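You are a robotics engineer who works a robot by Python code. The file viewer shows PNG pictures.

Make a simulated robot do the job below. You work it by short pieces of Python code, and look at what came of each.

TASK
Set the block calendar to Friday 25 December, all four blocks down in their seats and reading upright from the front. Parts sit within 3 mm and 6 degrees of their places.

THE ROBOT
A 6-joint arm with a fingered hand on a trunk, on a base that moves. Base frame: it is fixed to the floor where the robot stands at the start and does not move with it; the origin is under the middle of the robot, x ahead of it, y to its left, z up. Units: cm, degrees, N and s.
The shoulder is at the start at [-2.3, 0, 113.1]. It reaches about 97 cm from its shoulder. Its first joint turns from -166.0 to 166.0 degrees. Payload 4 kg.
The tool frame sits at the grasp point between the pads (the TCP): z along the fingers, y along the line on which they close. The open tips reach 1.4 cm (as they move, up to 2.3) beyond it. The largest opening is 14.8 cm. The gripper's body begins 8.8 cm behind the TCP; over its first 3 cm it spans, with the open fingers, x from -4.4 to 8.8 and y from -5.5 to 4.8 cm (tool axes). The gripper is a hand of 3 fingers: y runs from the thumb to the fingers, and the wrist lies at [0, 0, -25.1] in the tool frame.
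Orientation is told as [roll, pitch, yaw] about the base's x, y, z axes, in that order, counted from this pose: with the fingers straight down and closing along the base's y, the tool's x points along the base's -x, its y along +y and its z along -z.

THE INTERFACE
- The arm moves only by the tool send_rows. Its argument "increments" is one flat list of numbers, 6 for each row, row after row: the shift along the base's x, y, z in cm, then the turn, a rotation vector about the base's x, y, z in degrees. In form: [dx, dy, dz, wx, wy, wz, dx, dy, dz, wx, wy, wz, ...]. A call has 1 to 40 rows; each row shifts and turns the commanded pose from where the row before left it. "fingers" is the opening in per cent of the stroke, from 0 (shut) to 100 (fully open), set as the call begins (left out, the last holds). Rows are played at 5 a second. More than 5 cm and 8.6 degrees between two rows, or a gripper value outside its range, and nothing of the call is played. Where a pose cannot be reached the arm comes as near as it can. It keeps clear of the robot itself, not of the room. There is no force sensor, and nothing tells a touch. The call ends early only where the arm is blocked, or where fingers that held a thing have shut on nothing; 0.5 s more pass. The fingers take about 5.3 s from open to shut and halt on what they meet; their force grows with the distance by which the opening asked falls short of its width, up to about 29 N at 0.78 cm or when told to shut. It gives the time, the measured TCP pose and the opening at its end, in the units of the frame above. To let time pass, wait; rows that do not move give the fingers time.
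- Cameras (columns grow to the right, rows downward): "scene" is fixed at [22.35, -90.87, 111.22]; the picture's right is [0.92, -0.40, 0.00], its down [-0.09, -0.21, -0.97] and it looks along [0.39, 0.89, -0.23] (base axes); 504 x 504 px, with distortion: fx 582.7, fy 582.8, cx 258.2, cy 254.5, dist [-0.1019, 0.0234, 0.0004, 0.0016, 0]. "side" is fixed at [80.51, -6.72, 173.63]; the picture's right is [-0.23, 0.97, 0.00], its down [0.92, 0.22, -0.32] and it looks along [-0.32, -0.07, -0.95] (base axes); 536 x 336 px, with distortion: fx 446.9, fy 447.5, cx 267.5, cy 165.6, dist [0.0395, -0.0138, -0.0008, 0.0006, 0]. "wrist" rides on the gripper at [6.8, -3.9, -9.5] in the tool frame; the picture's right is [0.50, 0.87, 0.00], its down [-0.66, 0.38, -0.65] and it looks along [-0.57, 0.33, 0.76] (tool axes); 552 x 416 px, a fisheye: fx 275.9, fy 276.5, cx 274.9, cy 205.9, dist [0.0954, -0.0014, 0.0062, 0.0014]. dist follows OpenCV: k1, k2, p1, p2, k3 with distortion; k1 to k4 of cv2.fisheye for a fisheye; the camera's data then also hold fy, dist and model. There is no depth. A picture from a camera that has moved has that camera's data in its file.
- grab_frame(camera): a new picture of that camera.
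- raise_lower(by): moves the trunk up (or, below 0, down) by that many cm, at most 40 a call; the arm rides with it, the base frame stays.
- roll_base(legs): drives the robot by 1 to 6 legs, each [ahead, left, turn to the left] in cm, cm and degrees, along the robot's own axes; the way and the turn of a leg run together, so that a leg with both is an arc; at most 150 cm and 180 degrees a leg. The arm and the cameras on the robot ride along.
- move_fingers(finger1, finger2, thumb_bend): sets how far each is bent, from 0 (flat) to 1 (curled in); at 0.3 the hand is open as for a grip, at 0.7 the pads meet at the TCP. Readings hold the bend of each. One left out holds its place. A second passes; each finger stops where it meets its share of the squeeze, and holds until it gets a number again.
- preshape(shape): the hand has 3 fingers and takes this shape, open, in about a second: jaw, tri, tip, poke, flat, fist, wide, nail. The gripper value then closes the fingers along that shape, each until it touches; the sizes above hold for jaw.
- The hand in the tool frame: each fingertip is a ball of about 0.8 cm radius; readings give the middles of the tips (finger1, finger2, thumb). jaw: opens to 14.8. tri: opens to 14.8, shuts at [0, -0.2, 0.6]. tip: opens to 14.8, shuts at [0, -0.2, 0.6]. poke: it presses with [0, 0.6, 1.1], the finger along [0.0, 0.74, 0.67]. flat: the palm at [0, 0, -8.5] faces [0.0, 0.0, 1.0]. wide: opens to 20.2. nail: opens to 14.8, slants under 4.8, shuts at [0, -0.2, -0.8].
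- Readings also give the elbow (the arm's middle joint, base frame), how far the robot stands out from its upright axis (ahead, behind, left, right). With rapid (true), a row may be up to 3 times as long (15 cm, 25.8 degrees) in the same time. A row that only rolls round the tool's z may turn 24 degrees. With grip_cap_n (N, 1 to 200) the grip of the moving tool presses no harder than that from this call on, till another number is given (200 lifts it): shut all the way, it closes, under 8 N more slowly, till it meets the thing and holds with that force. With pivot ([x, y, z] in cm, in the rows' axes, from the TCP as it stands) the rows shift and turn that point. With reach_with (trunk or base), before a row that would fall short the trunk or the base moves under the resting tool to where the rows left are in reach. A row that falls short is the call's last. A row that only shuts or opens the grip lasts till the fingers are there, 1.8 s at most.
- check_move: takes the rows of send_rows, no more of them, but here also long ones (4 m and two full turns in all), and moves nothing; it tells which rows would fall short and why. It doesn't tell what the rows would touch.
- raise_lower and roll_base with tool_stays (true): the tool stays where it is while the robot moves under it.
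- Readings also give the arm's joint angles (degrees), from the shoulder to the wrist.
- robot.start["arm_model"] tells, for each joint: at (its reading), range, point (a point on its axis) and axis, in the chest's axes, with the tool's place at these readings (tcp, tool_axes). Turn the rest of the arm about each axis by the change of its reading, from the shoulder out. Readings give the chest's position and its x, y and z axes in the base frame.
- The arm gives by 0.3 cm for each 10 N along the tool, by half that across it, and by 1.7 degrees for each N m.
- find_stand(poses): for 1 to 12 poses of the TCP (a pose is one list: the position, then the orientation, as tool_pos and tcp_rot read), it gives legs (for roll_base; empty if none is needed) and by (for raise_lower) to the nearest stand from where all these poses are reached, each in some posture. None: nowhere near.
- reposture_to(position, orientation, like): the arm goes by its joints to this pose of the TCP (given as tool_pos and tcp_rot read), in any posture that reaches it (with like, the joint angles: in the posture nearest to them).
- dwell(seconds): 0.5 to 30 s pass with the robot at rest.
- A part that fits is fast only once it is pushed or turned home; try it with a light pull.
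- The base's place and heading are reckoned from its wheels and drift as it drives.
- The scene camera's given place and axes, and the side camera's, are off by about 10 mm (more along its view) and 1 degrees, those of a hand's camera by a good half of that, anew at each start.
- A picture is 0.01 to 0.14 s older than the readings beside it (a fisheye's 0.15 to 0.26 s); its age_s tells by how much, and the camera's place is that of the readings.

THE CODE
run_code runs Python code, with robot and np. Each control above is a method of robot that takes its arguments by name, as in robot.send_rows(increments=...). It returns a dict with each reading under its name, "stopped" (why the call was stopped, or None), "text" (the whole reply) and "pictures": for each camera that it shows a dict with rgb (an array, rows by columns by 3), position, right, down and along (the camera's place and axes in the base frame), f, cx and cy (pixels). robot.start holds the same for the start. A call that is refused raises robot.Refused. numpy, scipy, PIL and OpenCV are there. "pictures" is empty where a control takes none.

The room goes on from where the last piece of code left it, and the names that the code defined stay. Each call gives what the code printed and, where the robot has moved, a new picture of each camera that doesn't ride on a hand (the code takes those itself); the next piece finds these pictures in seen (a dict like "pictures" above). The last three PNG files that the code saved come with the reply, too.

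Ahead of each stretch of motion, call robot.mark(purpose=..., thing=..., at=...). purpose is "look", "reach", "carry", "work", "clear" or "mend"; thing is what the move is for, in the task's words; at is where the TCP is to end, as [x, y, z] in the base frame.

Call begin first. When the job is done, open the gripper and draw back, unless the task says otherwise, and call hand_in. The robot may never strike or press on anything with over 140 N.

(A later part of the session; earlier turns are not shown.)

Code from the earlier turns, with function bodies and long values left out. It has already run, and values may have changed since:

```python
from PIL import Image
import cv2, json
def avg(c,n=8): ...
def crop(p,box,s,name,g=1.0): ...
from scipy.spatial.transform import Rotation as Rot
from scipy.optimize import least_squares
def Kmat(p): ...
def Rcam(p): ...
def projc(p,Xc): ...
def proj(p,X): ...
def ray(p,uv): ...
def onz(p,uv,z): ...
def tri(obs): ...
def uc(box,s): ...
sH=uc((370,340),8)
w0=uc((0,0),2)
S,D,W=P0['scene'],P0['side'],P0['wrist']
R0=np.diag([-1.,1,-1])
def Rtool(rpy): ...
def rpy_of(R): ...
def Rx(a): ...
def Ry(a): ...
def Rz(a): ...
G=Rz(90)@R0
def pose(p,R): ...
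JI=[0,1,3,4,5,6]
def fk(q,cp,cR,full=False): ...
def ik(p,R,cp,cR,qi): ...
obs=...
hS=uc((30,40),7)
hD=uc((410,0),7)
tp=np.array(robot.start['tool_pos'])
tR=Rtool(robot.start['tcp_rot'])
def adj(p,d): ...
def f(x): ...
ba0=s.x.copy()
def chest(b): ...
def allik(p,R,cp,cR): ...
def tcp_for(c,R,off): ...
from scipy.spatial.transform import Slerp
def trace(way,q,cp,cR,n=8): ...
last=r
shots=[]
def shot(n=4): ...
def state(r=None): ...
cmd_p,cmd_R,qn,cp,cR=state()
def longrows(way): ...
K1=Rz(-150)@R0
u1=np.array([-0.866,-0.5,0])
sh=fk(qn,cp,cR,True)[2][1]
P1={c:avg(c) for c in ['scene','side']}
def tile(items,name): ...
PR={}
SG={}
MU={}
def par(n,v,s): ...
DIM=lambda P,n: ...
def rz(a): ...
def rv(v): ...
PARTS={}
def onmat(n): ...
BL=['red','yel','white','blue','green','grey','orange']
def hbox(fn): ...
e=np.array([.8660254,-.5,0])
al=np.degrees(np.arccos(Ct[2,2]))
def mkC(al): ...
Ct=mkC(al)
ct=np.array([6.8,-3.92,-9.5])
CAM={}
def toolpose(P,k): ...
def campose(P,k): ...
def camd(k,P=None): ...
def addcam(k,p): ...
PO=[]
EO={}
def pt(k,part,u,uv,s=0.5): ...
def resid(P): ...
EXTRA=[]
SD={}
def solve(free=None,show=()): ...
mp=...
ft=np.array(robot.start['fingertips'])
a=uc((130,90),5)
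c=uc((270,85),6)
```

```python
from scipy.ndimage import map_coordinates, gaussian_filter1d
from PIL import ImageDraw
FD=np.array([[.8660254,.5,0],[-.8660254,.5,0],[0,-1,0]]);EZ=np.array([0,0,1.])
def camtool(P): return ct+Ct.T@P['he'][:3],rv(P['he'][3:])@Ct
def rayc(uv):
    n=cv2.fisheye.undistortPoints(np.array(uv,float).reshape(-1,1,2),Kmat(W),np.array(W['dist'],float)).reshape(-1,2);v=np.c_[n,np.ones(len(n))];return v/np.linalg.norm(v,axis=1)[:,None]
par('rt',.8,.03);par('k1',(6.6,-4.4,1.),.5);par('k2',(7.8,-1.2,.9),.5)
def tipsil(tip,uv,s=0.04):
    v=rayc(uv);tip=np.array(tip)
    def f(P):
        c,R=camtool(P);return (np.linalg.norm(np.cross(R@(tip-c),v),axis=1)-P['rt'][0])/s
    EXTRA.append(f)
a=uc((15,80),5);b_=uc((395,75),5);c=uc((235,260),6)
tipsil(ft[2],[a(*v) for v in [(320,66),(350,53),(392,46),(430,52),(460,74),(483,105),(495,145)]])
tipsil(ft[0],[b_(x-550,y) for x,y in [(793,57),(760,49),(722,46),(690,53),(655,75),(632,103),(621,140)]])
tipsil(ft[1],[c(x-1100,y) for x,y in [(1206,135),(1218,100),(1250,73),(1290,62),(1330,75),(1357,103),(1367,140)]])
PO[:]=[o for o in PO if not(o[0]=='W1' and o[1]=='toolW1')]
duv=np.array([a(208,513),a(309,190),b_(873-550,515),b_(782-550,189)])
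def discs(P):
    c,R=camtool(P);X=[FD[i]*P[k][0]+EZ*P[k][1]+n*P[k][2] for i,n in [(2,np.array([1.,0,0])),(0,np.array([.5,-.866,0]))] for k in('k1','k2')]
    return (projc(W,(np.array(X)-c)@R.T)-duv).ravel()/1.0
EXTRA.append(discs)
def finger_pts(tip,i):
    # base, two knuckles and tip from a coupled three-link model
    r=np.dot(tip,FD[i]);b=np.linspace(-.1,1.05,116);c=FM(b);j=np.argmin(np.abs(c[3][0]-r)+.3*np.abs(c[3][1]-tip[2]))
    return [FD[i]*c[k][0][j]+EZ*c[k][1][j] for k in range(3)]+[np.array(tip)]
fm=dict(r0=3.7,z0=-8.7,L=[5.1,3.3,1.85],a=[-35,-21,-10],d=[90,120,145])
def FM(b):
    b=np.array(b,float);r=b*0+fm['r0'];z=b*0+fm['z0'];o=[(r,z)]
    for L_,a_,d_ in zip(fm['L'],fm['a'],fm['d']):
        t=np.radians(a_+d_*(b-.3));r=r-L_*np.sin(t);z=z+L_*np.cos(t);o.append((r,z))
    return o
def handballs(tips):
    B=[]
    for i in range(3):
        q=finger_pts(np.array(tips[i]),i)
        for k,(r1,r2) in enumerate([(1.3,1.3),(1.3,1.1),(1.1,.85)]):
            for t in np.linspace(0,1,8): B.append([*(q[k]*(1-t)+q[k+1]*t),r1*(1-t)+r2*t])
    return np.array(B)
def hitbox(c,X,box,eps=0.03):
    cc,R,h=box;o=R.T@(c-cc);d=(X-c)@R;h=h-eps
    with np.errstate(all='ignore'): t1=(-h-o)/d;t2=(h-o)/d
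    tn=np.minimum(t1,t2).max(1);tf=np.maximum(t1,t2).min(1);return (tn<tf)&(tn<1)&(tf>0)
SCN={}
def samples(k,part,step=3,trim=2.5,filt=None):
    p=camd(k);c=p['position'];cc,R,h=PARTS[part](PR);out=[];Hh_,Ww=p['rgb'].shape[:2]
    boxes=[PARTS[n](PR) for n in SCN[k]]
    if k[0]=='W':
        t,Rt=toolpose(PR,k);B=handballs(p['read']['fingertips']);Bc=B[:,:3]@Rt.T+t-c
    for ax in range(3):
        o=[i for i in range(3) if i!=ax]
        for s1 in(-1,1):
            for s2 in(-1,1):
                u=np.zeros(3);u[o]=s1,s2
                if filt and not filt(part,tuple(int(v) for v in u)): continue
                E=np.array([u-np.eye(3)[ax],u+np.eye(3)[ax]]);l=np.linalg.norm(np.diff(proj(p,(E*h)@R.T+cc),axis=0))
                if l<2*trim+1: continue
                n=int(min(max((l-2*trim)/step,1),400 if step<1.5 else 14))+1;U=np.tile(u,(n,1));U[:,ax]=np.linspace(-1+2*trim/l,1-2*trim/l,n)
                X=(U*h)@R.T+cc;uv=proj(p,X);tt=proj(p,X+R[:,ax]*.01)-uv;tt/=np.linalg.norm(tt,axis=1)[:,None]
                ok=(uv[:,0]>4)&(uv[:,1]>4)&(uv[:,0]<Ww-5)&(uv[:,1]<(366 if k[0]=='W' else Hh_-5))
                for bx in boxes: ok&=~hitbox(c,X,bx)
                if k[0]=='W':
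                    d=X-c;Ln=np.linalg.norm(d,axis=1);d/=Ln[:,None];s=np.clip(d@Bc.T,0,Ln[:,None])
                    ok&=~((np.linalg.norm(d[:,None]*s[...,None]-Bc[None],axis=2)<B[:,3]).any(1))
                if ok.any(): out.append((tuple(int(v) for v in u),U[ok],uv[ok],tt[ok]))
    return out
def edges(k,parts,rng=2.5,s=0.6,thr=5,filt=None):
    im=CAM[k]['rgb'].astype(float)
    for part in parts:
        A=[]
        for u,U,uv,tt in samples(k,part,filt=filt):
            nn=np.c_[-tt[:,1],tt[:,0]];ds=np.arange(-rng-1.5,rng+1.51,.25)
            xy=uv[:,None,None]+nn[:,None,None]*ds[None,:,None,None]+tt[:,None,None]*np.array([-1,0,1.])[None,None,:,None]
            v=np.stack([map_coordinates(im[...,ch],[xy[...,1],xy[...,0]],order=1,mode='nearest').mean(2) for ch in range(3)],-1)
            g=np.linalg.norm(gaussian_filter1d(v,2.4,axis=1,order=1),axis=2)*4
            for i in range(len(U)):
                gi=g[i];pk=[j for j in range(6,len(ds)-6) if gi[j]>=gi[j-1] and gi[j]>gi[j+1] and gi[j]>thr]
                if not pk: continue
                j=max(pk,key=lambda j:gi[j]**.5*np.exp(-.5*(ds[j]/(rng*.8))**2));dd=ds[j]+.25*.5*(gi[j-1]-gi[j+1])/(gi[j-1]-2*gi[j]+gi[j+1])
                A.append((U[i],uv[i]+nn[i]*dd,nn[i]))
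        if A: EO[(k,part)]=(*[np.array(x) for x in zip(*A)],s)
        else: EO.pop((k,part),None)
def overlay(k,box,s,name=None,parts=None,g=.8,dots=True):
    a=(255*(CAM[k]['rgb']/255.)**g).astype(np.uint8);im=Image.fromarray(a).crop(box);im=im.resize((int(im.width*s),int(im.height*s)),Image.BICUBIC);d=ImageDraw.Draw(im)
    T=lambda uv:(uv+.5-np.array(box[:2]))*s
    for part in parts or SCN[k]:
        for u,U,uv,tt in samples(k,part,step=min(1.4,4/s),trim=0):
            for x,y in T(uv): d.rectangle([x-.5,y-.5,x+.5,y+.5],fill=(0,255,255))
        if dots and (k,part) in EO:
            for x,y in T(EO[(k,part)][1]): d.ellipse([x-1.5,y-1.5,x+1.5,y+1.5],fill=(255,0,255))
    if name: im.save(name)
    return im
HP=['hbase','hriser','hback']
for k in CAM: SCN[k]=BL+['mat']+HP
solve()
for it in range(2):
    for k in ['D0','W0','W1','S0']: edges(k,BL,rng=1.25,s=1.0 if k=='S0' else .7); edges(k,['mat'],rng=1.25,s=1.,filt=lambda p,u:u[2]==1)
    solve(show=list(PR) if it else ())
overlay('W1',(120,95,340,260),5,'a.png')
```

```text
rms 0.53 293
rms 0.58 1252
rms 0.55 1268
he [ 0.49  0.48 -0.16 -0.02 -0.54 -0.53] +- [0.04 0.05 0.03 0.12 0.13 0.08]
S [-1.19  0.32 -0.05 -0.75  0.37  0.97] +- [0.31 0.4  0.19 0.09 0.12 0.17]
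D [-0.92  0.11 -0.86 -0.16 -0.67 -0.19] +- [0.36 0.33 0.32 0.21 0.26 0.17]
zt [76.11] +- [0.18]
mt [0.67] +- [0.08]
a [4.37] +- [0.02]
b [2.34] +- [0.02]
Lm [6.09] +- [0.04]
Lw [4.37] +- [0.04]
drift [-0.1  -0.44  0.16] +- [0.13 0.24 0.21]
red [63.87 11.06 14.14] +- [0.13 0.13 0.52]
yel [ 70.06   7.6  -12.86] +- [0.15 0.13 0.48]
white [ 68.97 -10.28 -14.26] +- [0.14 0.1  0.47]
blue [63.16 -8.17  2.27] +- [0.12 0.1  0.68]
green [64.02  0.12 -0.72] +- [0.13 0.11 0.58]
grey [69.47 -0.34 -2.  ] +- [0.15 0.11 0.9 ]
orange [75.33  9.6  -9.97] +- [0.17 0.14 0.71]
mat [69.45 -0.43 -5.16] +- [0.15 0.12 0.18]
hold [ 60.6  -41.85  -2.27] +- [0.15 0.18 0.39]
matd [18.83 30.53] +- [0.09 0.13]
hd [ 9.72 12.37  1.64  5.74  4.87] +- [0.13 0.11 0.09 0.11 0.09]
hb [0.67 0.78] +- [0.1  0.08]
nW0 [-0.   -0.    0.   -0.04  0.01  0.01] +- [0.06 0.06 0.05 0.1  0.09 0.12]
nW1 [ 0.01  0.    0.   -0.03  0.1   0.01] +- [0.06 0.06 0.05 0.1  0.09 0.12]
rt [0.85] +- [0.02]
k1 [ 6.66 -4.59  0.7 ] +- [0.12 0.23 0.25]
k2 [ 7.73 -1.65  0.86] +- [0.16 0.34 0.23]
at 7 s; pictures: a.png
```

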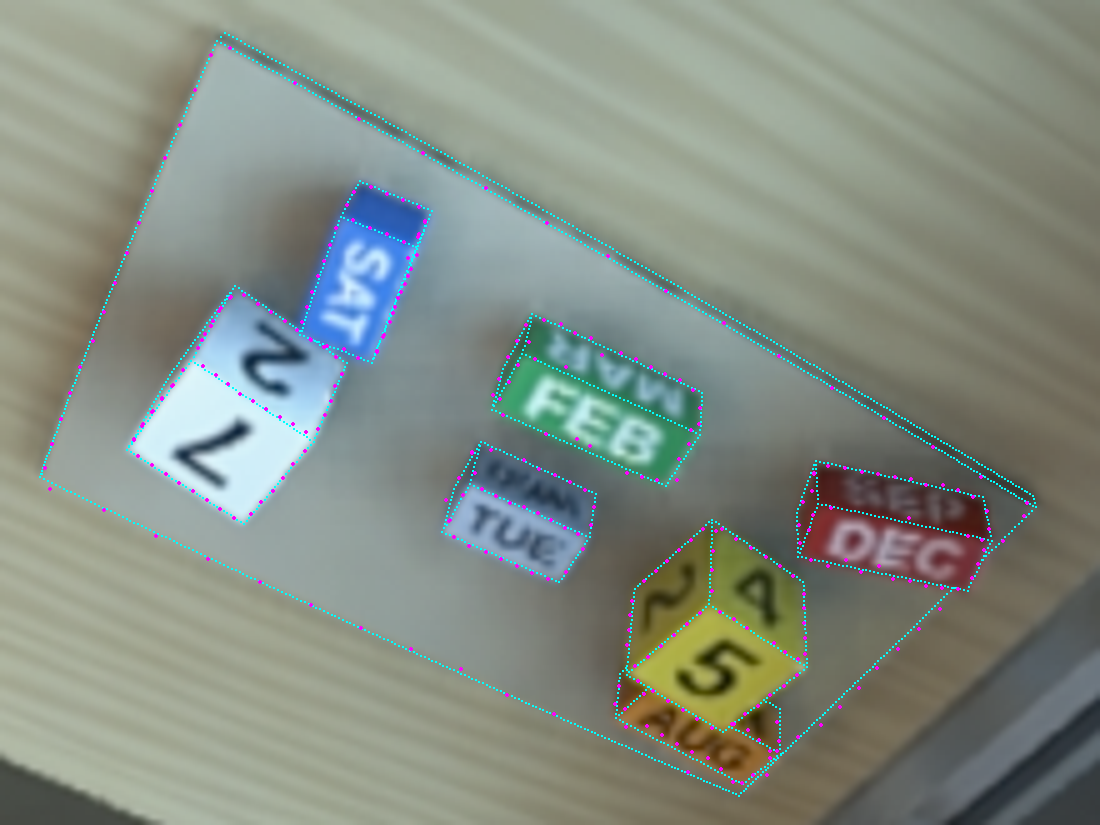

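```python
from scipy.interpolate import BSpline
def path(ctrl,vmax=3.5,wmax=6.5,nmin=3):
    # smooth B-spline from the commanded pose, guided by control poses, eased at both ends
    Ps=np.array([cmd_p]+[np.array(c[0],float) for c in ctrl]);Q=Rot.from_matrix([cmd_R]+[c[1] for c in ctrl]).as_quat()
    for i in range(1,len(Q)):
        if Q[i]@Q[i-1]<0:Q[i]*=-1
    n=len(Ps);k=min(2,n-1);kn=np.r_[[0]*k,np.linspace(0,1,n-k+1),[1]*k]
    sp=BSpline(kn,np.c_[Ps,Q],k);u=np.linspace(0,1,400);v=sp(u);Rr=Rot.from_quat(v[:,3:])
    c=np.r_[0,np.cumsum(np.maximum(np.linalg.norm(np.diff(v[:,:3],axis=0),axis=1)/vmax,np.degrees((Rr[1:]*Rr[:-1].inv()).magnitude())/wmax)+1e-9)]
    N=nmin
    while True:
        i=np.arange(N);w=np.minimum(1,np.minimum(i+1,N-i)/3.5)
        if w.sum()>=c[-1]:break
        N+=1
    v=sp(np.interp(np.cumsum(w)/w.sum()*c[-1],c,u));return [(x[:3],Rot.from_quat(x[3:]).as_matrix()) for x in v]
def sim(way,every=3):
    _,_,q,cp,cR=state();Q=[q];E=[]
    for i,(p,R) in enumerate(way):
        q,e=ik(p,R,cp,cR,q);Q.append(q);E.append(e)
        if every and (i%every==0 or i==len(way)-1):print(i,p,np.round(q),round(e,2))
    Q=np.array(Q);print('rows',len(way),'max step',np.abs(np.diff(Q,axis=0)).max(0).round(),'min|J5|',np.abs(Q[:,4]).min().round(),'err',round(max(E),2))
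def go(way,**kw):
    global last,cmd_p,cmd_R
    for i in range(0,len(way),40):
        w=way[i:i+40];r=robot.send_rows(increments=longrows(w),**kw);last=r;cmd_p,cmd_R=np.array(w[-1][0]),w[-1][1];kw.pop('fingers',None)
        if r['stopped']: cmd_p,cmd_R=state()[:2];break
    print(r['text']);p,R=state()[:2];print('off',p-cmd_p,np.degrees(Rot.from_matrix(R@cmd_R.T).as_rotvec()))
    return r
zm=PR['zt'][0]+PR['mt'][0]
Rg=Rz(PR['red'][2])@Ry(-77)@K1
pin=np.array([*PR['red'][:2],zm+1.45])+Rz(PR['red'][2])@[-.25,0,0]
pg=tcp_for(pin,Rg,2.25*u1+[0,0,1.35]);pre=pg+Rz(PR['red'][2])@[-2.5,0,3.5]
print(pg,pre)
for bump in [0,-25,-40]:
    Rm=Rz(bump)@Slerp([0,1],Rot.from_matrix([cmd_R,Rg]))(.5).as_matrix()
    way=path([((cmd_p+pre)/2+[-1,0,2],Rm),(pre,Rg)]);print(bump);sim(way,4)
```

```text
[62.84 10.8  80.72] [60.42 10.19 84.22]
0
0 [ 47.06  -4.04 104.29] [-28.   7. 116.  -3.  50. -58.] 0.0
4 [ 48.94  -1.76 101.59] [-23.   9. 121.  16.  34. -61.] 0.0
8 [51.16  0.79 98.34] [-20.  13. 129.  70.  20. -96.] 0.0
12 [53.45  3.28 94.93] [ -21.   22.  135.  140.   33. -146.] 0.0
16 [55.87  5.79 91.26] [ -25.   36.  135.  164.   58. -146.] 0.92
20 [58.49  8.36 87.23] [ -24.   52.  127.  164.   76. -130.] 5.51
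24 [60.42 10.19 84.22] [ -23.   60.  118.  164.   82. -119.] 9.12
rows 25 max step [ 2.  4.  3. 22.  7. 17.] min|J5| 20.0 err 9.12
-25
0 [ 47.02  -4.09 104.33] [-29.   7. 116.  -4.  50. -58.] 0.0
4 [ 48.51  -2.27 102.22] [-26.   7. 121.   7.  35. -51.] 0.0
8 [50.29 -0.19 99.62] [-24.   9. 129.  39.  15. -62.] 0.0
12 [52.26  2.01 96.71] [ -26.   15.  136.  151.   18. -152.] 0.0
16 [54.55  4.43 93.27] [ -25.   27.  137.  164.   43. -147.] 2.17
20 [57.31  7.22 89.04] [ -24.   44.  131.  164.   66. -132.] 5.68
24 [60.16  9.95 84.63] [ -23.   59.  120.  164.   81. -120.] 8.85
25 [60.42 10.19 84.22] [ -23.   60.  118.  164.   82. -119.] 9.12
rows 26 max step [ 1.  5.  3. 37.  6. 31.] min|J5| 10.0 err 9.12
-40
0 [ 47.01  -4.1  104.35] [-29.   7. 116.  -4.  50. -57.] 0.0
4 [ 48.37  -2.44 102.42] [-27.   7. 122.   4.  35. -46.] 0.0
8 [ 49.99  -0.53 100.06] [-26.   8. 129.  20.  14. -40.] 0.0
12 [51.81  1.51 97.39] [ -28.   13.  136.  164.   12. -161.] 0.33
16 [54.01  3.88 94.08] [ -25.   24.  137.  164.   36. -144.] 3.43
20 [56.91  6.82 89.67] [ -23.   40.  132.  164.   61. -130.] 6.67
24 [60.12  9.91 84.69] [ -23.   59.  120.  164.   81. -120.] 8.96
25 [60.42 10.19 84.22] [ -23.   60.  118.  164.   82. -119.] 9.12
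rows 26 max step [ 1.  5.  4. 72.  6. 66.] min|J5| 4.0 err 9.12
at 7 s; pictures: none, as the robot has not moved
```

```python
def OR(yaw,tilt,roll): return Rz(yaw)@Ry(tilt)@Rz(roll)@R0
def blend(p1,o1,p2,o2,n=6,dp=(0,0,0),do=(0,0,0),pw=1.0):
    out=[]
    for t in np.linspace(0,1,n+1)[1:]:
        b=np.sin(np.pi*t);s=t**pw if pw>=1 else 1-(1-t)**(1/pw)
        out.append((np.array(p1)*(1-t)+np.array(p2)*t+b*np.array(dp),OR(*(np.array(o1)*(1-s)+np.array(o2)*s+b*np.array(do)))))
    return out
og=(PR['red'][2],-77,-150)
way=path(blend(cmd_p,(-8,0,8),pre,og,dp=(0,1,1.5)),wmax=8);sim(way)
print(robot.check_move(increments=longrows(way))['text'])
```

```text
0 [ 47.1   -3.98 104.28] [-29.   7. 116.  -5.  49. -56.] 0.0
3 [ 48.78  -1.83 102.29] [-33.   9. 120. -16.  38. -27.] 0.0
6 [50.83  0.72 99.76] [-39.  12. 124. -43.  27.  23.] 0.0
9 [52.85  3.06 97.  ] [-42.  18. 127. -88.  24.  91.] 0.0
12 [54.85  5.17 93.98] [ -44.   27.  128. -122.   35.  148.] 0.0
15 [56.8   7.05 90.73] [ -46.   36.  123. -126.   46.  172.] 2.45
18 [58.71  8.73 87.33] [ -48.   43.  110. -110.   45.  172.] 8.75
21 [60.24 10.04 84.55] [-47.  48.  99. -99.  42. 172.] 13.68
22 [60.42 10.19 84.22] [-47.  49.  98. -97.  41. 172.] 14.24
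rows 23 max step [ 2.  3.  5. 16.  5. 23.] min|J5| 24.0 err 14.24
would fall short: row 16, 17, 18, 19, 20, 21, 22, 23 (row 16: joint 6 at its end (1 is at the shoulder); short by 1.4 cm and 9.0 degrees; another posture of the arm reaches the last pose; with reach_with the robot looks for a place from which the rows are in reach)
fingertips at the last pose, as now bent (base frame): [[62.8, 10.8, 92.0], [61.9, 3.2, 80.0], [58.4, 17.0, 80.0]]
at 7 s; pictures: scene, side
```

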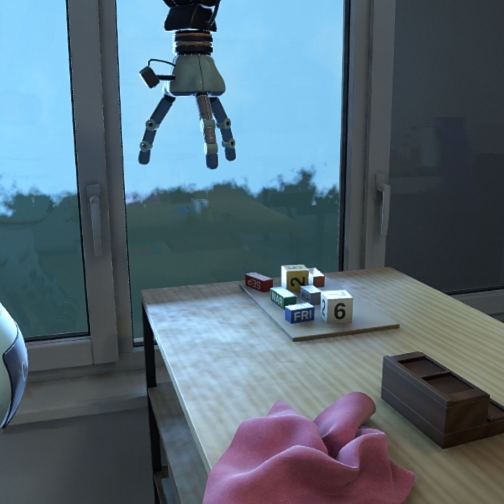

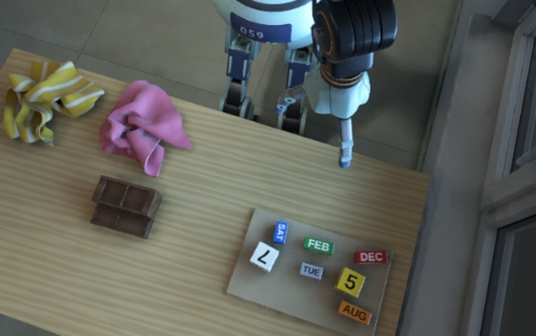

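```python
def jpath(ctrl,R2,qlike,vmax=3.5,wmax=7.5,s0=0.,s1=1.):
    # TCP on a spline, wrist joints blended directly
    _,_,q,cp,cR=state();qa,_=ik(cmd_p,cmd_R,cp,cR,q);qb,e=ik(np.array(ctrl[-1]),R2,cp,cR,np.array(qlike,float));assert e<.05
    Ps=np.array([cmd_p]+list(ctrl),float);n=len(Ps);k=min(2,n-1);sp=BSpline(np.r_[[0]*k,np.linspace(0,1,n-k+1),[1]*k],Ps,k)
    out=[];q3=qa[:3]
    for t in np.linspace(0,1,41)[1:]:
        s=np.clip((t-s0)/(s1-s0),0,1);s=.5*s+.5*s*s*(3-2*s);w=qa[3:]*(1-s)+qb[3:]*s
        q3=least_squares(lambda x:fk(np.r_[x,w],cp,cR)[0]-sp(t),q3).x;out.append(fk(np.r_[q3,w],cp,cR))
    out[-1]=(np.array(ctrl[-1]),R2)
    return path(out,vmax,wmax)
way=jpath([(cmd_p+pre)/2+[0,2,3],pre],Rg,[-40,60,110,26,-75,55]);sim(way,2)
print(robot.check_move(increments=longrows(way))['text'])
```

```text
0 [ 47.22  -3.8  104.16] [-29.   8. 116.  -4.  49. -57.] 0.0
2 [ 48.47  -2.15 102.77] [-29.   8. 118.  -2.  41. -50.] 0.0
4 [ 49.79  -0.49 101.18] [-29.   9. 121.   1.  29. -39.] 0.0
6 [50.93  0.89 99.72] [-29.  10. 125.   4.  17. -29.] 0.0
8 [52.    2.14 98.27] [-30.  12. 128.   7.   5. -19.] 0.0
10 [53.05  3.32 96.76] [-31.  16. 131.  10.  -8.  -7.] 0.0
12 [54.14  4.48 95.14] [-33.  20. 133.  14. -21.   4.] 0.0
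14 [55.29  5.66 93.33] [-36.  27. 133.  17. -35.  16.] 0.0
16 [56.55  6.88 91.25] [-38.  35. 132.  21. -49.  29.] 0.0
18 [57.97  8.17 88.78] [-41.  44. 128.  24. -63.  41.] 0.0
20 [59.54  9.49 85.91] [-42.  55. 120.  28. -76.  52.] 0.0
22 [60.42 10.19 84.22] [-43.  61. 115.  29. -81.  57.] 0.0
rows 23 max step [1. 6. 4. 2. 7. 6.] min|J5| 1.0 err 0.0
every row is in reach
fingertips at the last pose, as now bent (base frame): [[62.8, 10.8, 92.0], [61.9, 3.3, 80.0], [58.4, 17.0, 80.0]]
at 7 s; pictures: scene, side
```

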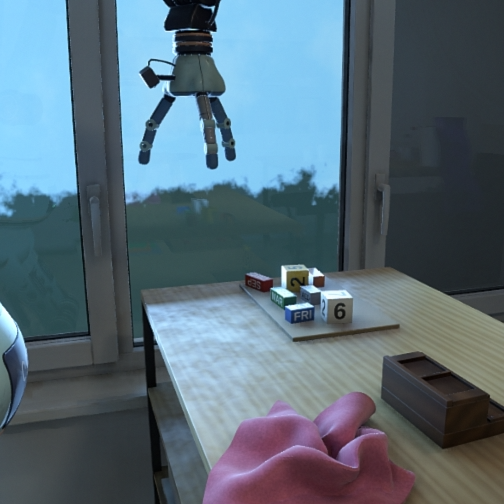

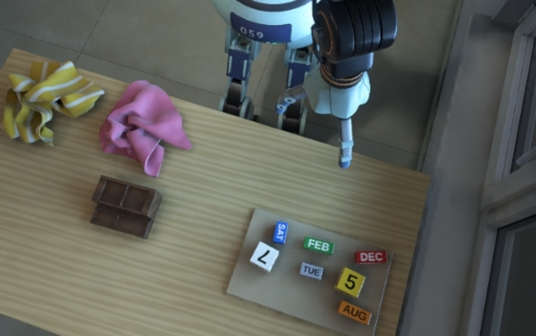

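```python
robot.mark(purpose='reach',thing='December month block',at=[float(v) for v in pg])
go(way,fingers=62,grip_cap_n=10)
nW=[1]
def wshot(scn=None):
    p=shot();nW[0]+=1;k='W%d'%nW[0];addcam(k,p);SCN[k]=list(scn or CUR);print(k);return k
CUR=BL+['mat']+HP
k=wshot();overlay(k,(0,0,552,416),2.2,'a.png')
```

```text
t: 11.8
tool_pos: [60.5, 10.38, 84.12]
tcp_rot: [64.9, 57.8, -97.4]
finger_gap: 9.19
shape: jaw
bend: [0.45, 0.45, 0.45]
fingertips: [[4.62, 2.71, 0.62], [-4.59, 2.67, 0.56], [0.01, -5.44, 0.61]]
joint angles: [-42.9, 61.5, 0.0, 114.9, 29.0, -80.8, 56.6]
elbow: [36.75, 0.31, 124.61]
joints allow a turn about the tool's z of: [110.0, -220.0]
trunk travel left (down, up): [-28.0, 3.7]
robot x, y, heading: [11.74, -23.24, -0.3]
stands out: [51.5, 27.4, 40.6, 26.0]
chest position: [6.57, -23.12, 113.44]
chest axes: [[0.992, -0.0071, -0.1263], [0.0072, 1.0, 0.0], [0.1263, -0.0009, 0.992]]
off [ 0.08  0.19 -0.1 ] [0.27 0.14 0.01]
W2
at 12 s; pictures: scene, side, a.png
```

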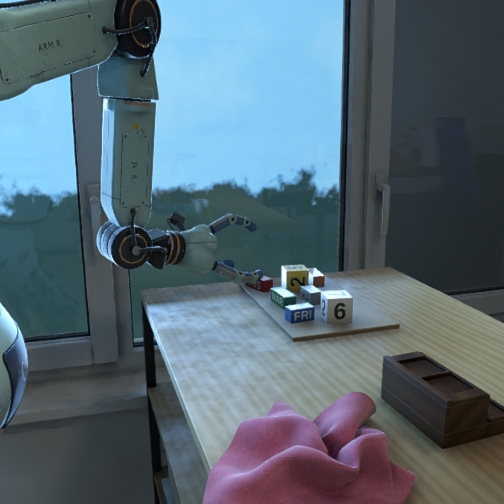

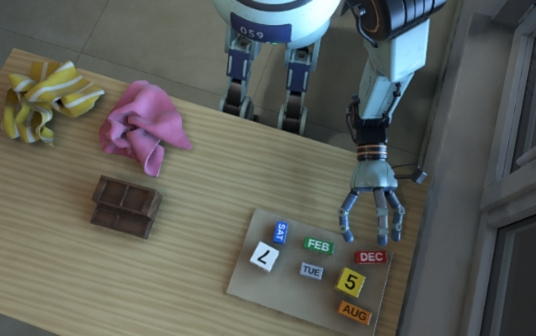

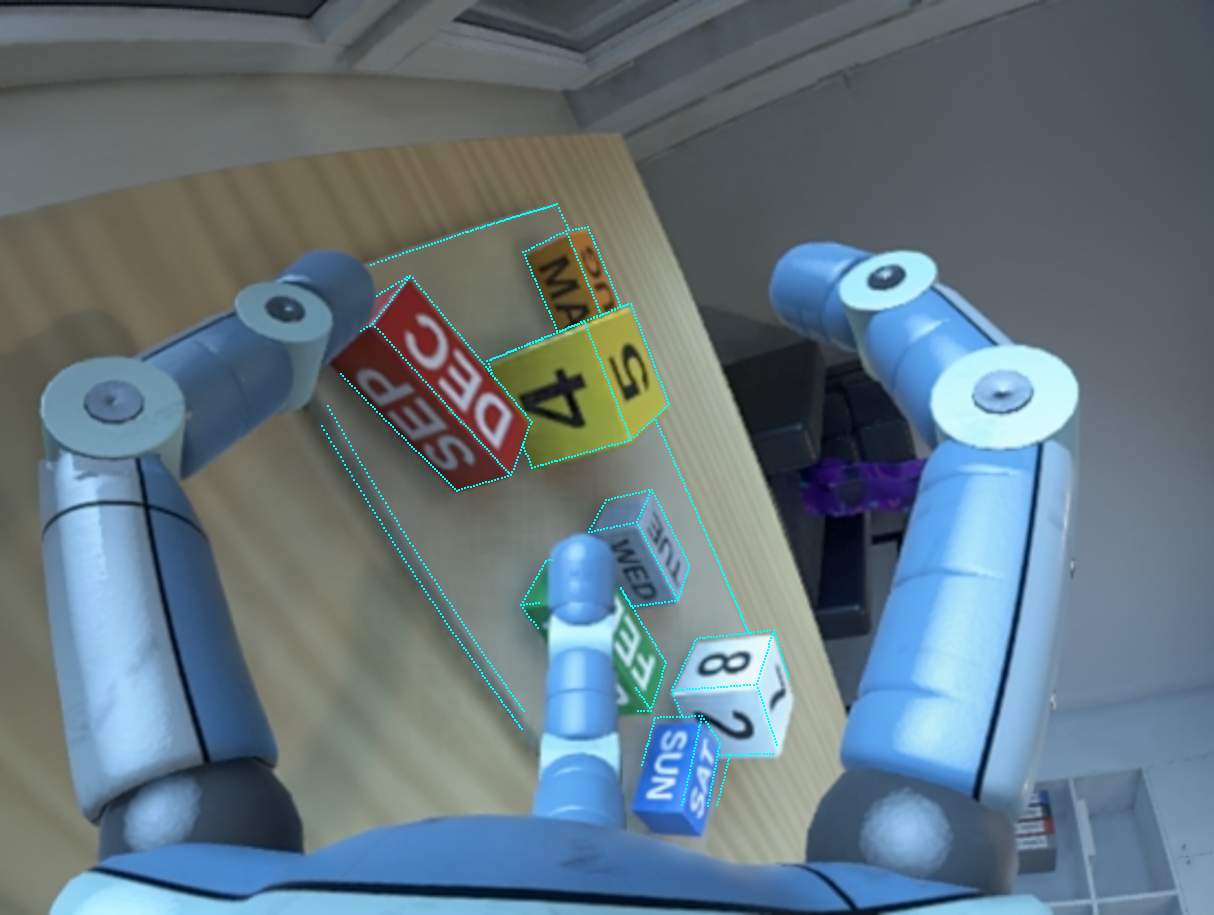

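```python
def knuckles(uvs,w=(.85,.8)):
    c,R=camtool(PR);v=rayc(uvs)@R;o=[]
    for j,(i,n) in enumerate([(2,np.array([1.,0,0])),(0,np.array([.5,-.866,0]))]):
        for m in range(2):
            d=v[2*j+m];X=c+d*(w[m]-c@n)/(d@n);o.append([X@FD[i],X[2]])
    return np.array(o)
a=uc((0,0),2.2)
print(knuckles(duv));kk=knuckles([a(113,402),a(283,307),a(1002,391),a(886,277)]);print(kk)
k0=knuckles(duv)
FT={8.2:(k0[:2]+k0[2:])/2,5.4:(kk[:2]+kk[2:])/2,0.8:np.array([[4.4,-3.2],[2.3,-.7]])}
def finger_pts(tip,i):
    r=np.dot(tip,FD[i]);rs=sorted(FT);A=np.array([FT[x].ravel() for x in rs]);v=[np.interp(r,rs,A[:,j]) for j in range(4)]
    return [FD[i]*3.7+EZ*-8.5,FD[i]*v[0]+EZ*v[1],FD[i]*v[2]+EZ*v[3],np.array(tip)]
def refit(k,parts,free=None,show=(),rngs=(3,1.5),filt=None):
    for i,g in enumerate(rngs):
        edges(k,parts,rng=g,filt=filt);solve(free,show if i==len(rngs)-1 else ())
refit('W2',BL,show=['he','zt','mt','a','b','Lm','Lw','red','yel','white','blue','hold','nW2'])
print(PR['zt']+PR['mt'])
overlay('W2',(120,90,400,380),3.6,'a.png')
crop(seen['scene'],(80,195,290,300),5.5,'b.png',.7)
```

```text
[[ 6.58 -4.72]
 [ 7.8  -1.59]
 [ 6.6  -4.74]
 [ 7.74 -1.56]]
[[ 6.69 -4.8 ]
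 [ 5.75 -1.55]
 [ 6.51 -4.67]
 [ 6.34 -1.3 ]]
rms 0.64 1696
rms 0.56 1687
he [ 0.51  0.51 -0.15 -0.15 -0.47 -0.58] +- [0.03 0.04 0.03 0.1  0.09 0.07]
zt [76.1] +- [0.11]
mt [0.67] +- [0.07]
a [4.34] +- [0.01]
b [2.32] +- [0.01]
Lm [6.05] +- [0.02]
Lw [4.32] +- [0.03]
red [63.84 11.03 14.15] +- [0.07 0.05 0.26]
yel [ 69.99   7.59 -12.65] +- [0.09 0.05 0.23]
white [ 68.85 -10.32 -13.88] +- [0.08 0.07 0.31]
blue [63.04 -8.23  1.97] +- [0.07 0.06 0.61]
hold [ 60.41 -41.85  -2.43] +- [0.11 0.14 0.37]
nW2 [ 0.03 -0.    0.01  0.1   0.02  0.1 ] +- [0.05 0.05 0.05 0.07 0.1  0.1 ]
[76.77]
at 12 s; pictures: a.png, b.png
```

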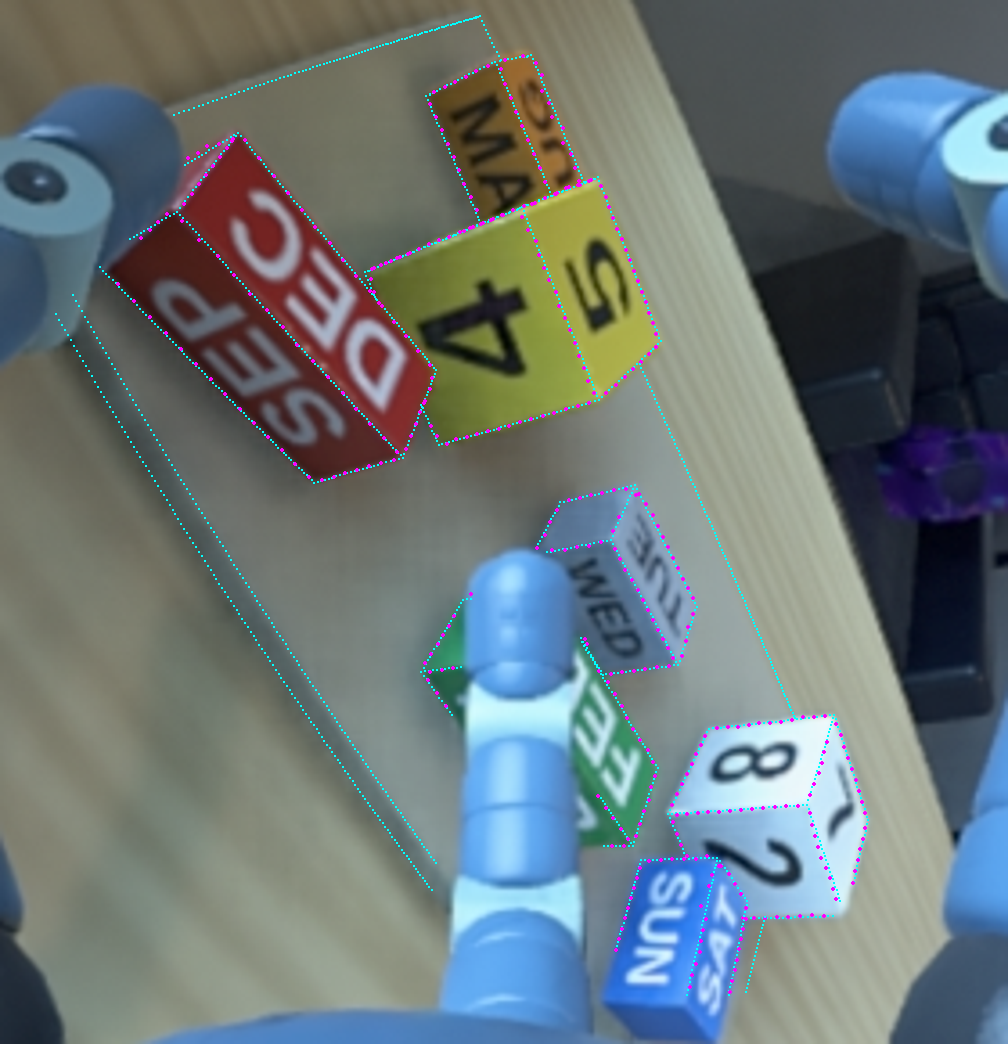

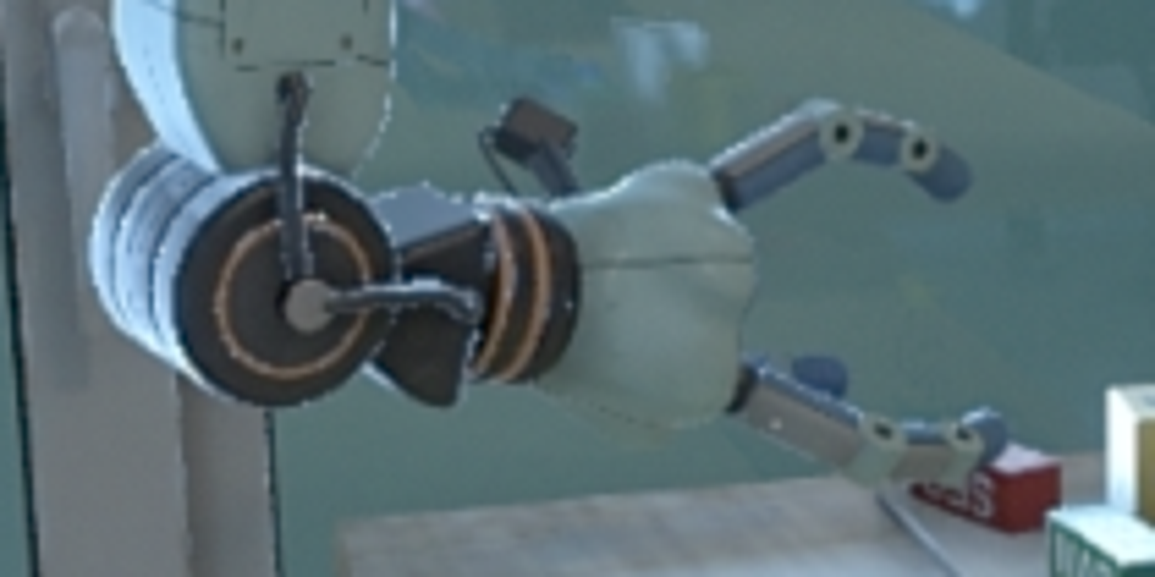

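```python
def addread(k):
    p,R=state(CAM[k]['read'])[:2]
    def f(P):
        t,Rt=toolpose(P,k);return np.r_[(t-p)/.07,np.degrees(cv2.Rodrigues(Rt@R.T)[0].ravel())/.15]
    EXTRA.append(f)
for k in ['W1','W2']: addread(k)
def wshot(scn=None):
    p=shot();nW[0]+=1;k='W%d'%nW[0];addcam(k,p);addread(k);SCN[k]=list(scn or CUR);print(k);return k
solve(show=['he','zt','mt','red'])
def getbias(k):
    t,R=toolpose(PR,k);b=(t-cmd_p,R@cmd_R.T);print('bias',b[0],np.degrees(Rot.from_matrix(b[1]).as_rotvec()));return b
bias=getbias('W2')
zm=PR['zt'][0]+PR['mt'][0]
Rg=Rz(PR['red'][2])@Ry(-77)@K1
pin=np.array([*PR['red'][:2],zm+1.45])+Rz(PR['red'][2])@[-.25,0,0]
pg=tcp_for(pin,Rg,2.22*u1+[0,0,.5]);print(pg)
Rc=bias[1].T@Rg
way=path([(pg-bias[0]+[0,0,1.8],Rc),(pg-bias[0],Rc)],vmax=1.2);sim(way,0)
robot.mark(purpose='reach',thing='December month block',at=[float(v) for v in pg])
go(way,fingers=57)
k=wshot();refit(k,BL,free=['n'+k]);bias=getbias(k);print(toolpose(PR,k)[0]-pg)
def tipsin(k,part):
    t,R=toolpose(PR,k);c,Rb,h=PARTS[part](PR);print('tips in',part,(np.array(CAM[k]['read']['fingertips'])@R.T+t-c)@Rb,'half',h)
tipsin(k,'red');overlay(k,(0,0,552,416),2.2,'a.png',dots=False)
```

```text
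rms 0.57 1699
he [ 0.51  0.5  -0.15 -0.12 -0.48 -0.58] +- [0.03 0.04 0.03 0.09 0.09 0.07]
zt [76.09] +- [0.1]
mt [0.67] +- [0.07]
red [63.88 11.05 14.2 ] +- [0.07 0.05 0.25]
bias [ 0.04 -0.02 -0.12] [ 0.2   0.24 -0.15]
[63.65 10.99 80.49]
rows 7 max step [1. 1. 2. 1. 1. 0.] min|J5| 78.0 err 0.0
t: 13.5
tool_pos: [63.64, 11.11, 80.59]
tcp_rot: [65.9, 57.5, -96.2]
finger_gap: 8.4
shape: jaw
bend: [0.47, 0.47, 0.47]
fingertips: [[4.33, 2.48, 0.6], [-4.31, 2.51, 0.67], [0.02, -5.02, 0.63]]
joint angles: [-40.2, 67.4, 0.0, 106.0, 26.2, -78.4, 55.0]
elbow: [38.05, -0.16, 120.54]
joints allow a turn about the tool's z of: [110.0, -220.0]
trunk travel left (down, up): [-28.0, 3.7]
robot x, y, heading: [11.74, -23.24, -0.3]
stands out: [54.5, 27.4, 41.3, 26.0]
chest position: [6.58, -23.12, 113.44]
chest axes: [[0.992, -0.0071, -0.1264], [0.0072, 1.0, 0.0], [0.1264, -0.0009, 0.992]]
off [ 0.03  0.1  -0.02] [ 0.11 -0.12  0.16]
W3
rms 0.69 2024
rms 0.59 2012
bias [-0.02 -0.04  0.14] [ 0.1  -0.12  0.12]
[-0.06 -0.02  0.26]
tips in red [[ 1.38  0.03  7.56]
 [-0.17 -4.34  0.27]
 [-0.25  4.34  0.23]] half [1.16 3.03 1.16]
at 14 s; pictures: scene, side, a.png
```

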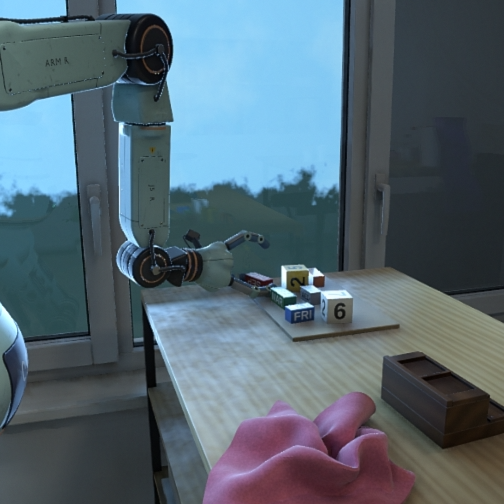

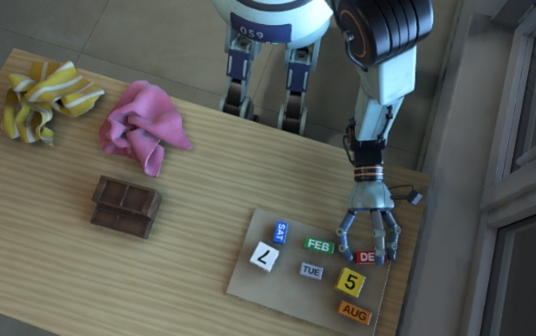

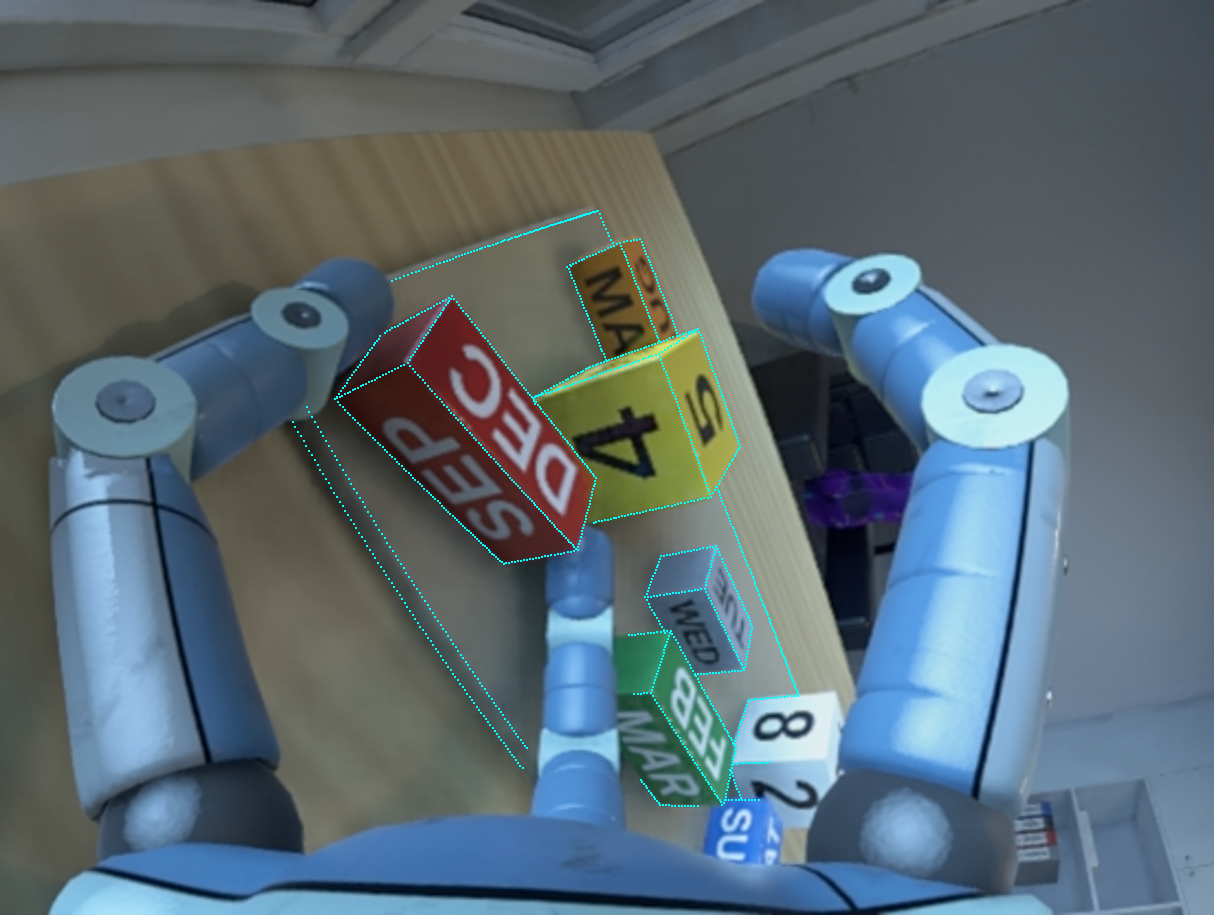

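```python
def fing(**kw):
    global last
    last=robot.move_fingers(**kw);print({k:last[k] for k in['stopped','tool_pos','finger_gap','shape','bend','fingertips']})
fing(finger2=0.54,thumb_bend=0.54)
k=wshot();overlay(k,(0,0,552,416),2.2,'a.png',dots=False)
```

```text
{'stopped': None, 'tool_pos': [63.63, 11.11, 80.6], 'finger_gap': 6.01, 'shape': 'fingers', 'bend': [0.47, 0.49, 0.54], 'fingertips': [[4.33, 2.48, 0.6], [-3.88, 2.54, 0.56], [0.02, -3.75, 0.66]]}
W4
at 15 s; pictures: scene, side, a.png
```

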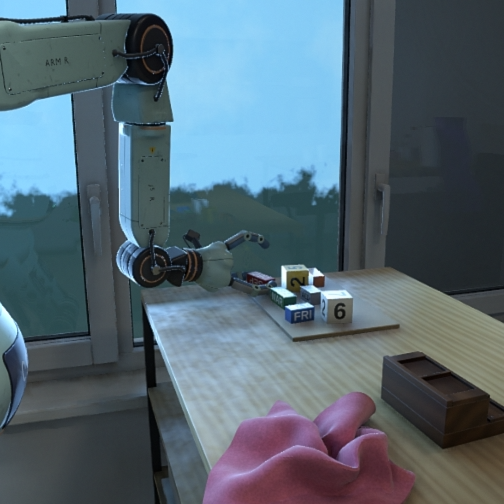

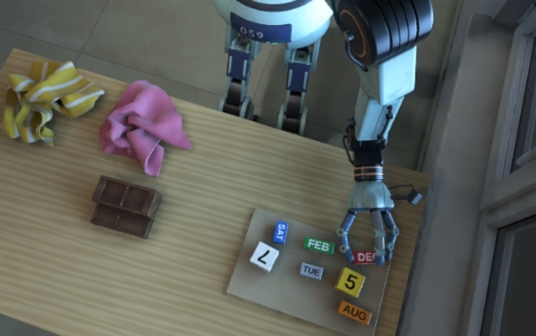

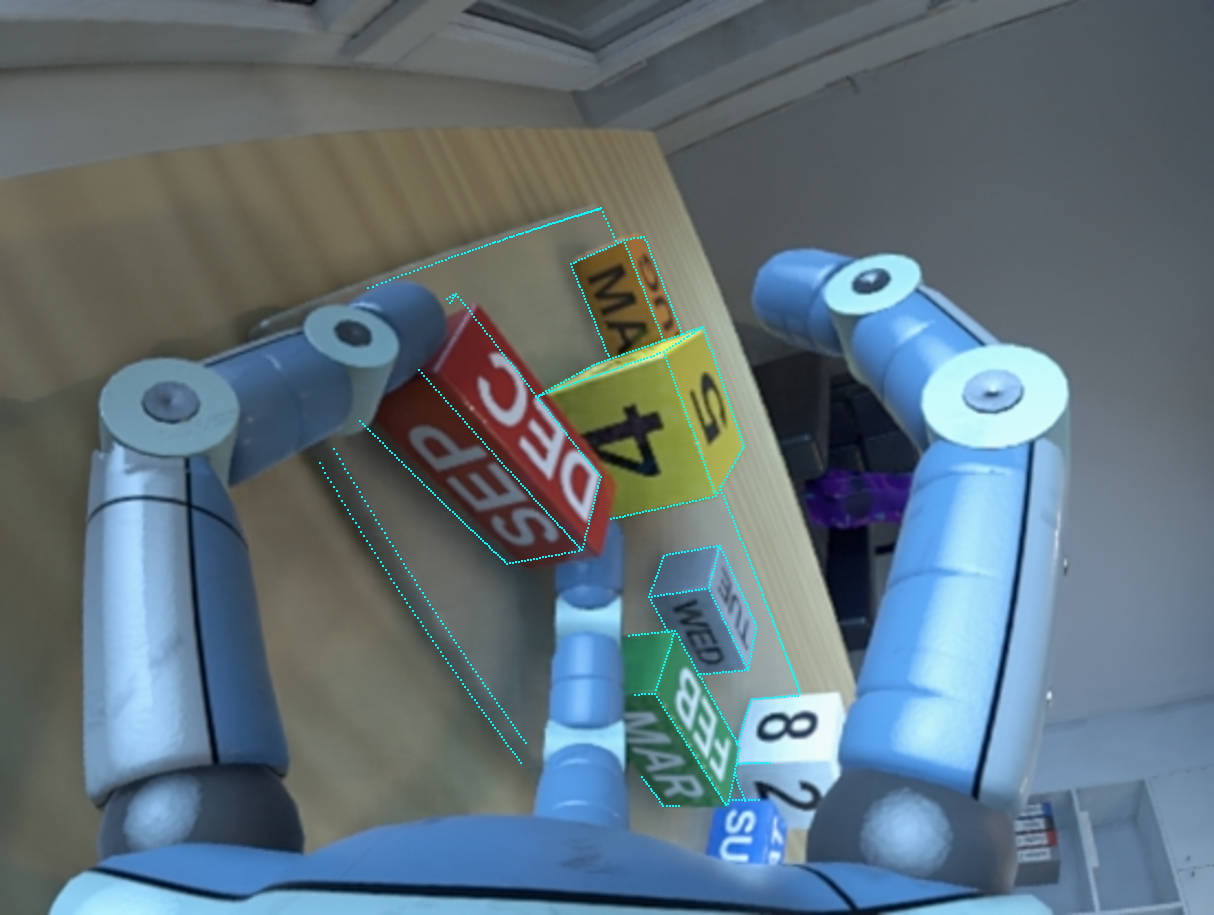

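```python
def held(name,k,blk,c_t,R_t):
    # a block riding in the hand, pose given in the tool frame
    par(name,np.zeros(6),np.array([1,1,1,15,15,15.]))
    def rel(P): d=P[name];return c_t+d[:3],rv(d[3:])@R_t
    def f(P):
        t,R=toolpose(P,k);c,Rb=rel(P);return t+R@c,R@Rb,np.array(DIM(P,blk))/2
    PARTS[name]=f;REL[name]=rel;SCN[k]=[n for n in SCN[k] if n not in(blk,name)]+[name]
REL={}
def intool(k,part):
    t,R=toolpose(PR,k);c,Rb,h=PARTS[part](PR);return R.T@(c-t),R.T@Rb
k='W4';held('red4',k,'red',*intool('W3','red'))
refit(k,BL[1:],free=['n'+k])
a=uc((0,0),2.2);n0=len(PO)
for u,xy in [((1,1,1),(476,304)),((-1,1,1),(434,366)),((1,-1,1),(617,487)),((-1,-1,1),(598,557)),((-1,-1,-1),(523,566))]: pt(k,'red4',u,a(*xy),3)
solve(['red4']);del PO[n0:]
refit(k,['red4'],free=['red4'],show=['red4'],rngs=(2.5,1.5))
tipsin(k,'red4');c,Rb,h=PARTS['red4'](PR);print(c,Rot.from_matrix(Rb).as_euler('xyz',degrees=True))
overlay(k,(130,110,330,290),5,'a.png')
```

```text
rms 0.62 2316
rms 0.59 2316
rms 0.59 2326
rms 0.59 2393
rms 0.59 2394
red4 [ 0.13  0.54 -0.01 -1.45 -0.3  -1.01] +- [0.03 0.01 0.03 0.34 0.3  0.21]
tips in red4 [[ 1.36  0.31  7.18]
 [-0.19 -3.76  0.21]
 [-0.23  3.64  0.56]] half [1.16 3.03 1.16]
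[64.09 10.7  78.16] [-1.25 -0.36 12.92]
at 15 s; pictures: a.png
```

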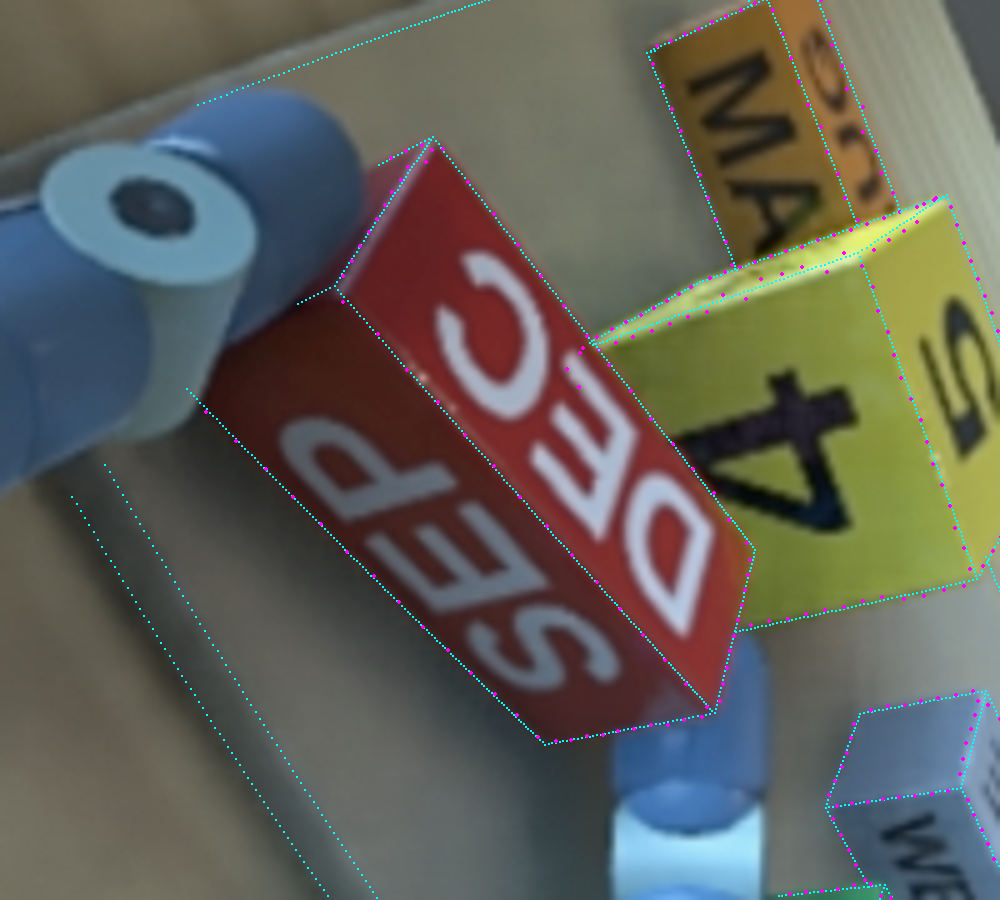

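```python
def hw(v): return np.array([*PR['hold'][:2],PR['zt'][0]])+rz(PR['hold'][2])@np.array(v,float)
def toolfor(name,c,Rb):
    c_t,R_t=REL[name](PR);R=Rb@R_t.T;return np.array(c)-R@c_t,R
TIP=Ry(90)
ph,Rh=toolfor('red4',hw([8.05,2.4,1.64+1.16+5]),rz(PR['hold'][2])@TIP)
print(ph,Rh[:,2],np.linalg.norm(ph-25.1*Rh[:,2]-sh),np.linalg.norm(ph-[0,0,5]-25.1*Rh[:,2]-sh))
way=jpath([cmd_p+[-1,0,9],[63,-10,94],[ph[0]-1,ph[1]+1,92],ph],Rh,[14,65,50,0,78,48],s0=.1,s1=.95);sim(way,2)
print(robot.check_move(increments=longrows(way+[(ph-[0,0,5],Rh)]))['text'])
```

```text
[ 71.09 -39.59  84.26] [-0.23  0.04 -0.97] 69.55551706045858 70.04754493382978
0 [63.51 10.96 81.56] [-40.  66. 108.  26. -78.  55.] 0.0
2 [63.06  9.68 86.11] [-40.  58. 115.  26. -77.  55.] 0.0
4 [62.78  4.73 90.45] [-35.  41. 125.  23. -57.  54.] 0.0
6 [62.89 -1.72 92.22] [-26.  31. 127.  19. -36.  53.] 0.0
8 [63.48 -8.34 93.03] [-17.  25. 124.  16. -15.  52.] 0.0
10 [ 64.51 -14.95  93.31] [ -8.  24. 117.  13.   5.  51.] 0.0
12 [ 65.88 -21.51  93.16] [ -0.  28. 106.   9.  23.  51.] 0.0
14 [ 67.48 -28.    92.58] [ 6. 34. 92.  7. 40. 50.] 0.0
16 [ 69.15 -34.23  90.83] [11. 45. 73.  4. 58. 49.] 0.0
18 [ 70.62 -38.72  86.94] [14. 60. 50.  1. 75. 49.] 0.0
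20 [ 71.09 -39.59  84.26] [14. 65. 44.  1. 76. 49.] 0.0
rows 21 max step [ 5.  9. 12.  2. 11.  1.] min|J5| 4.0 err 0.0
every row is in reach
fingertips at the last pose, as now bent (base frame): [[75.8, -39.8, 77.5], [68.7, -43.5, 79.0], [69.4, -36.2, 79.1]]
at 15 s; pictures: scene, side
```

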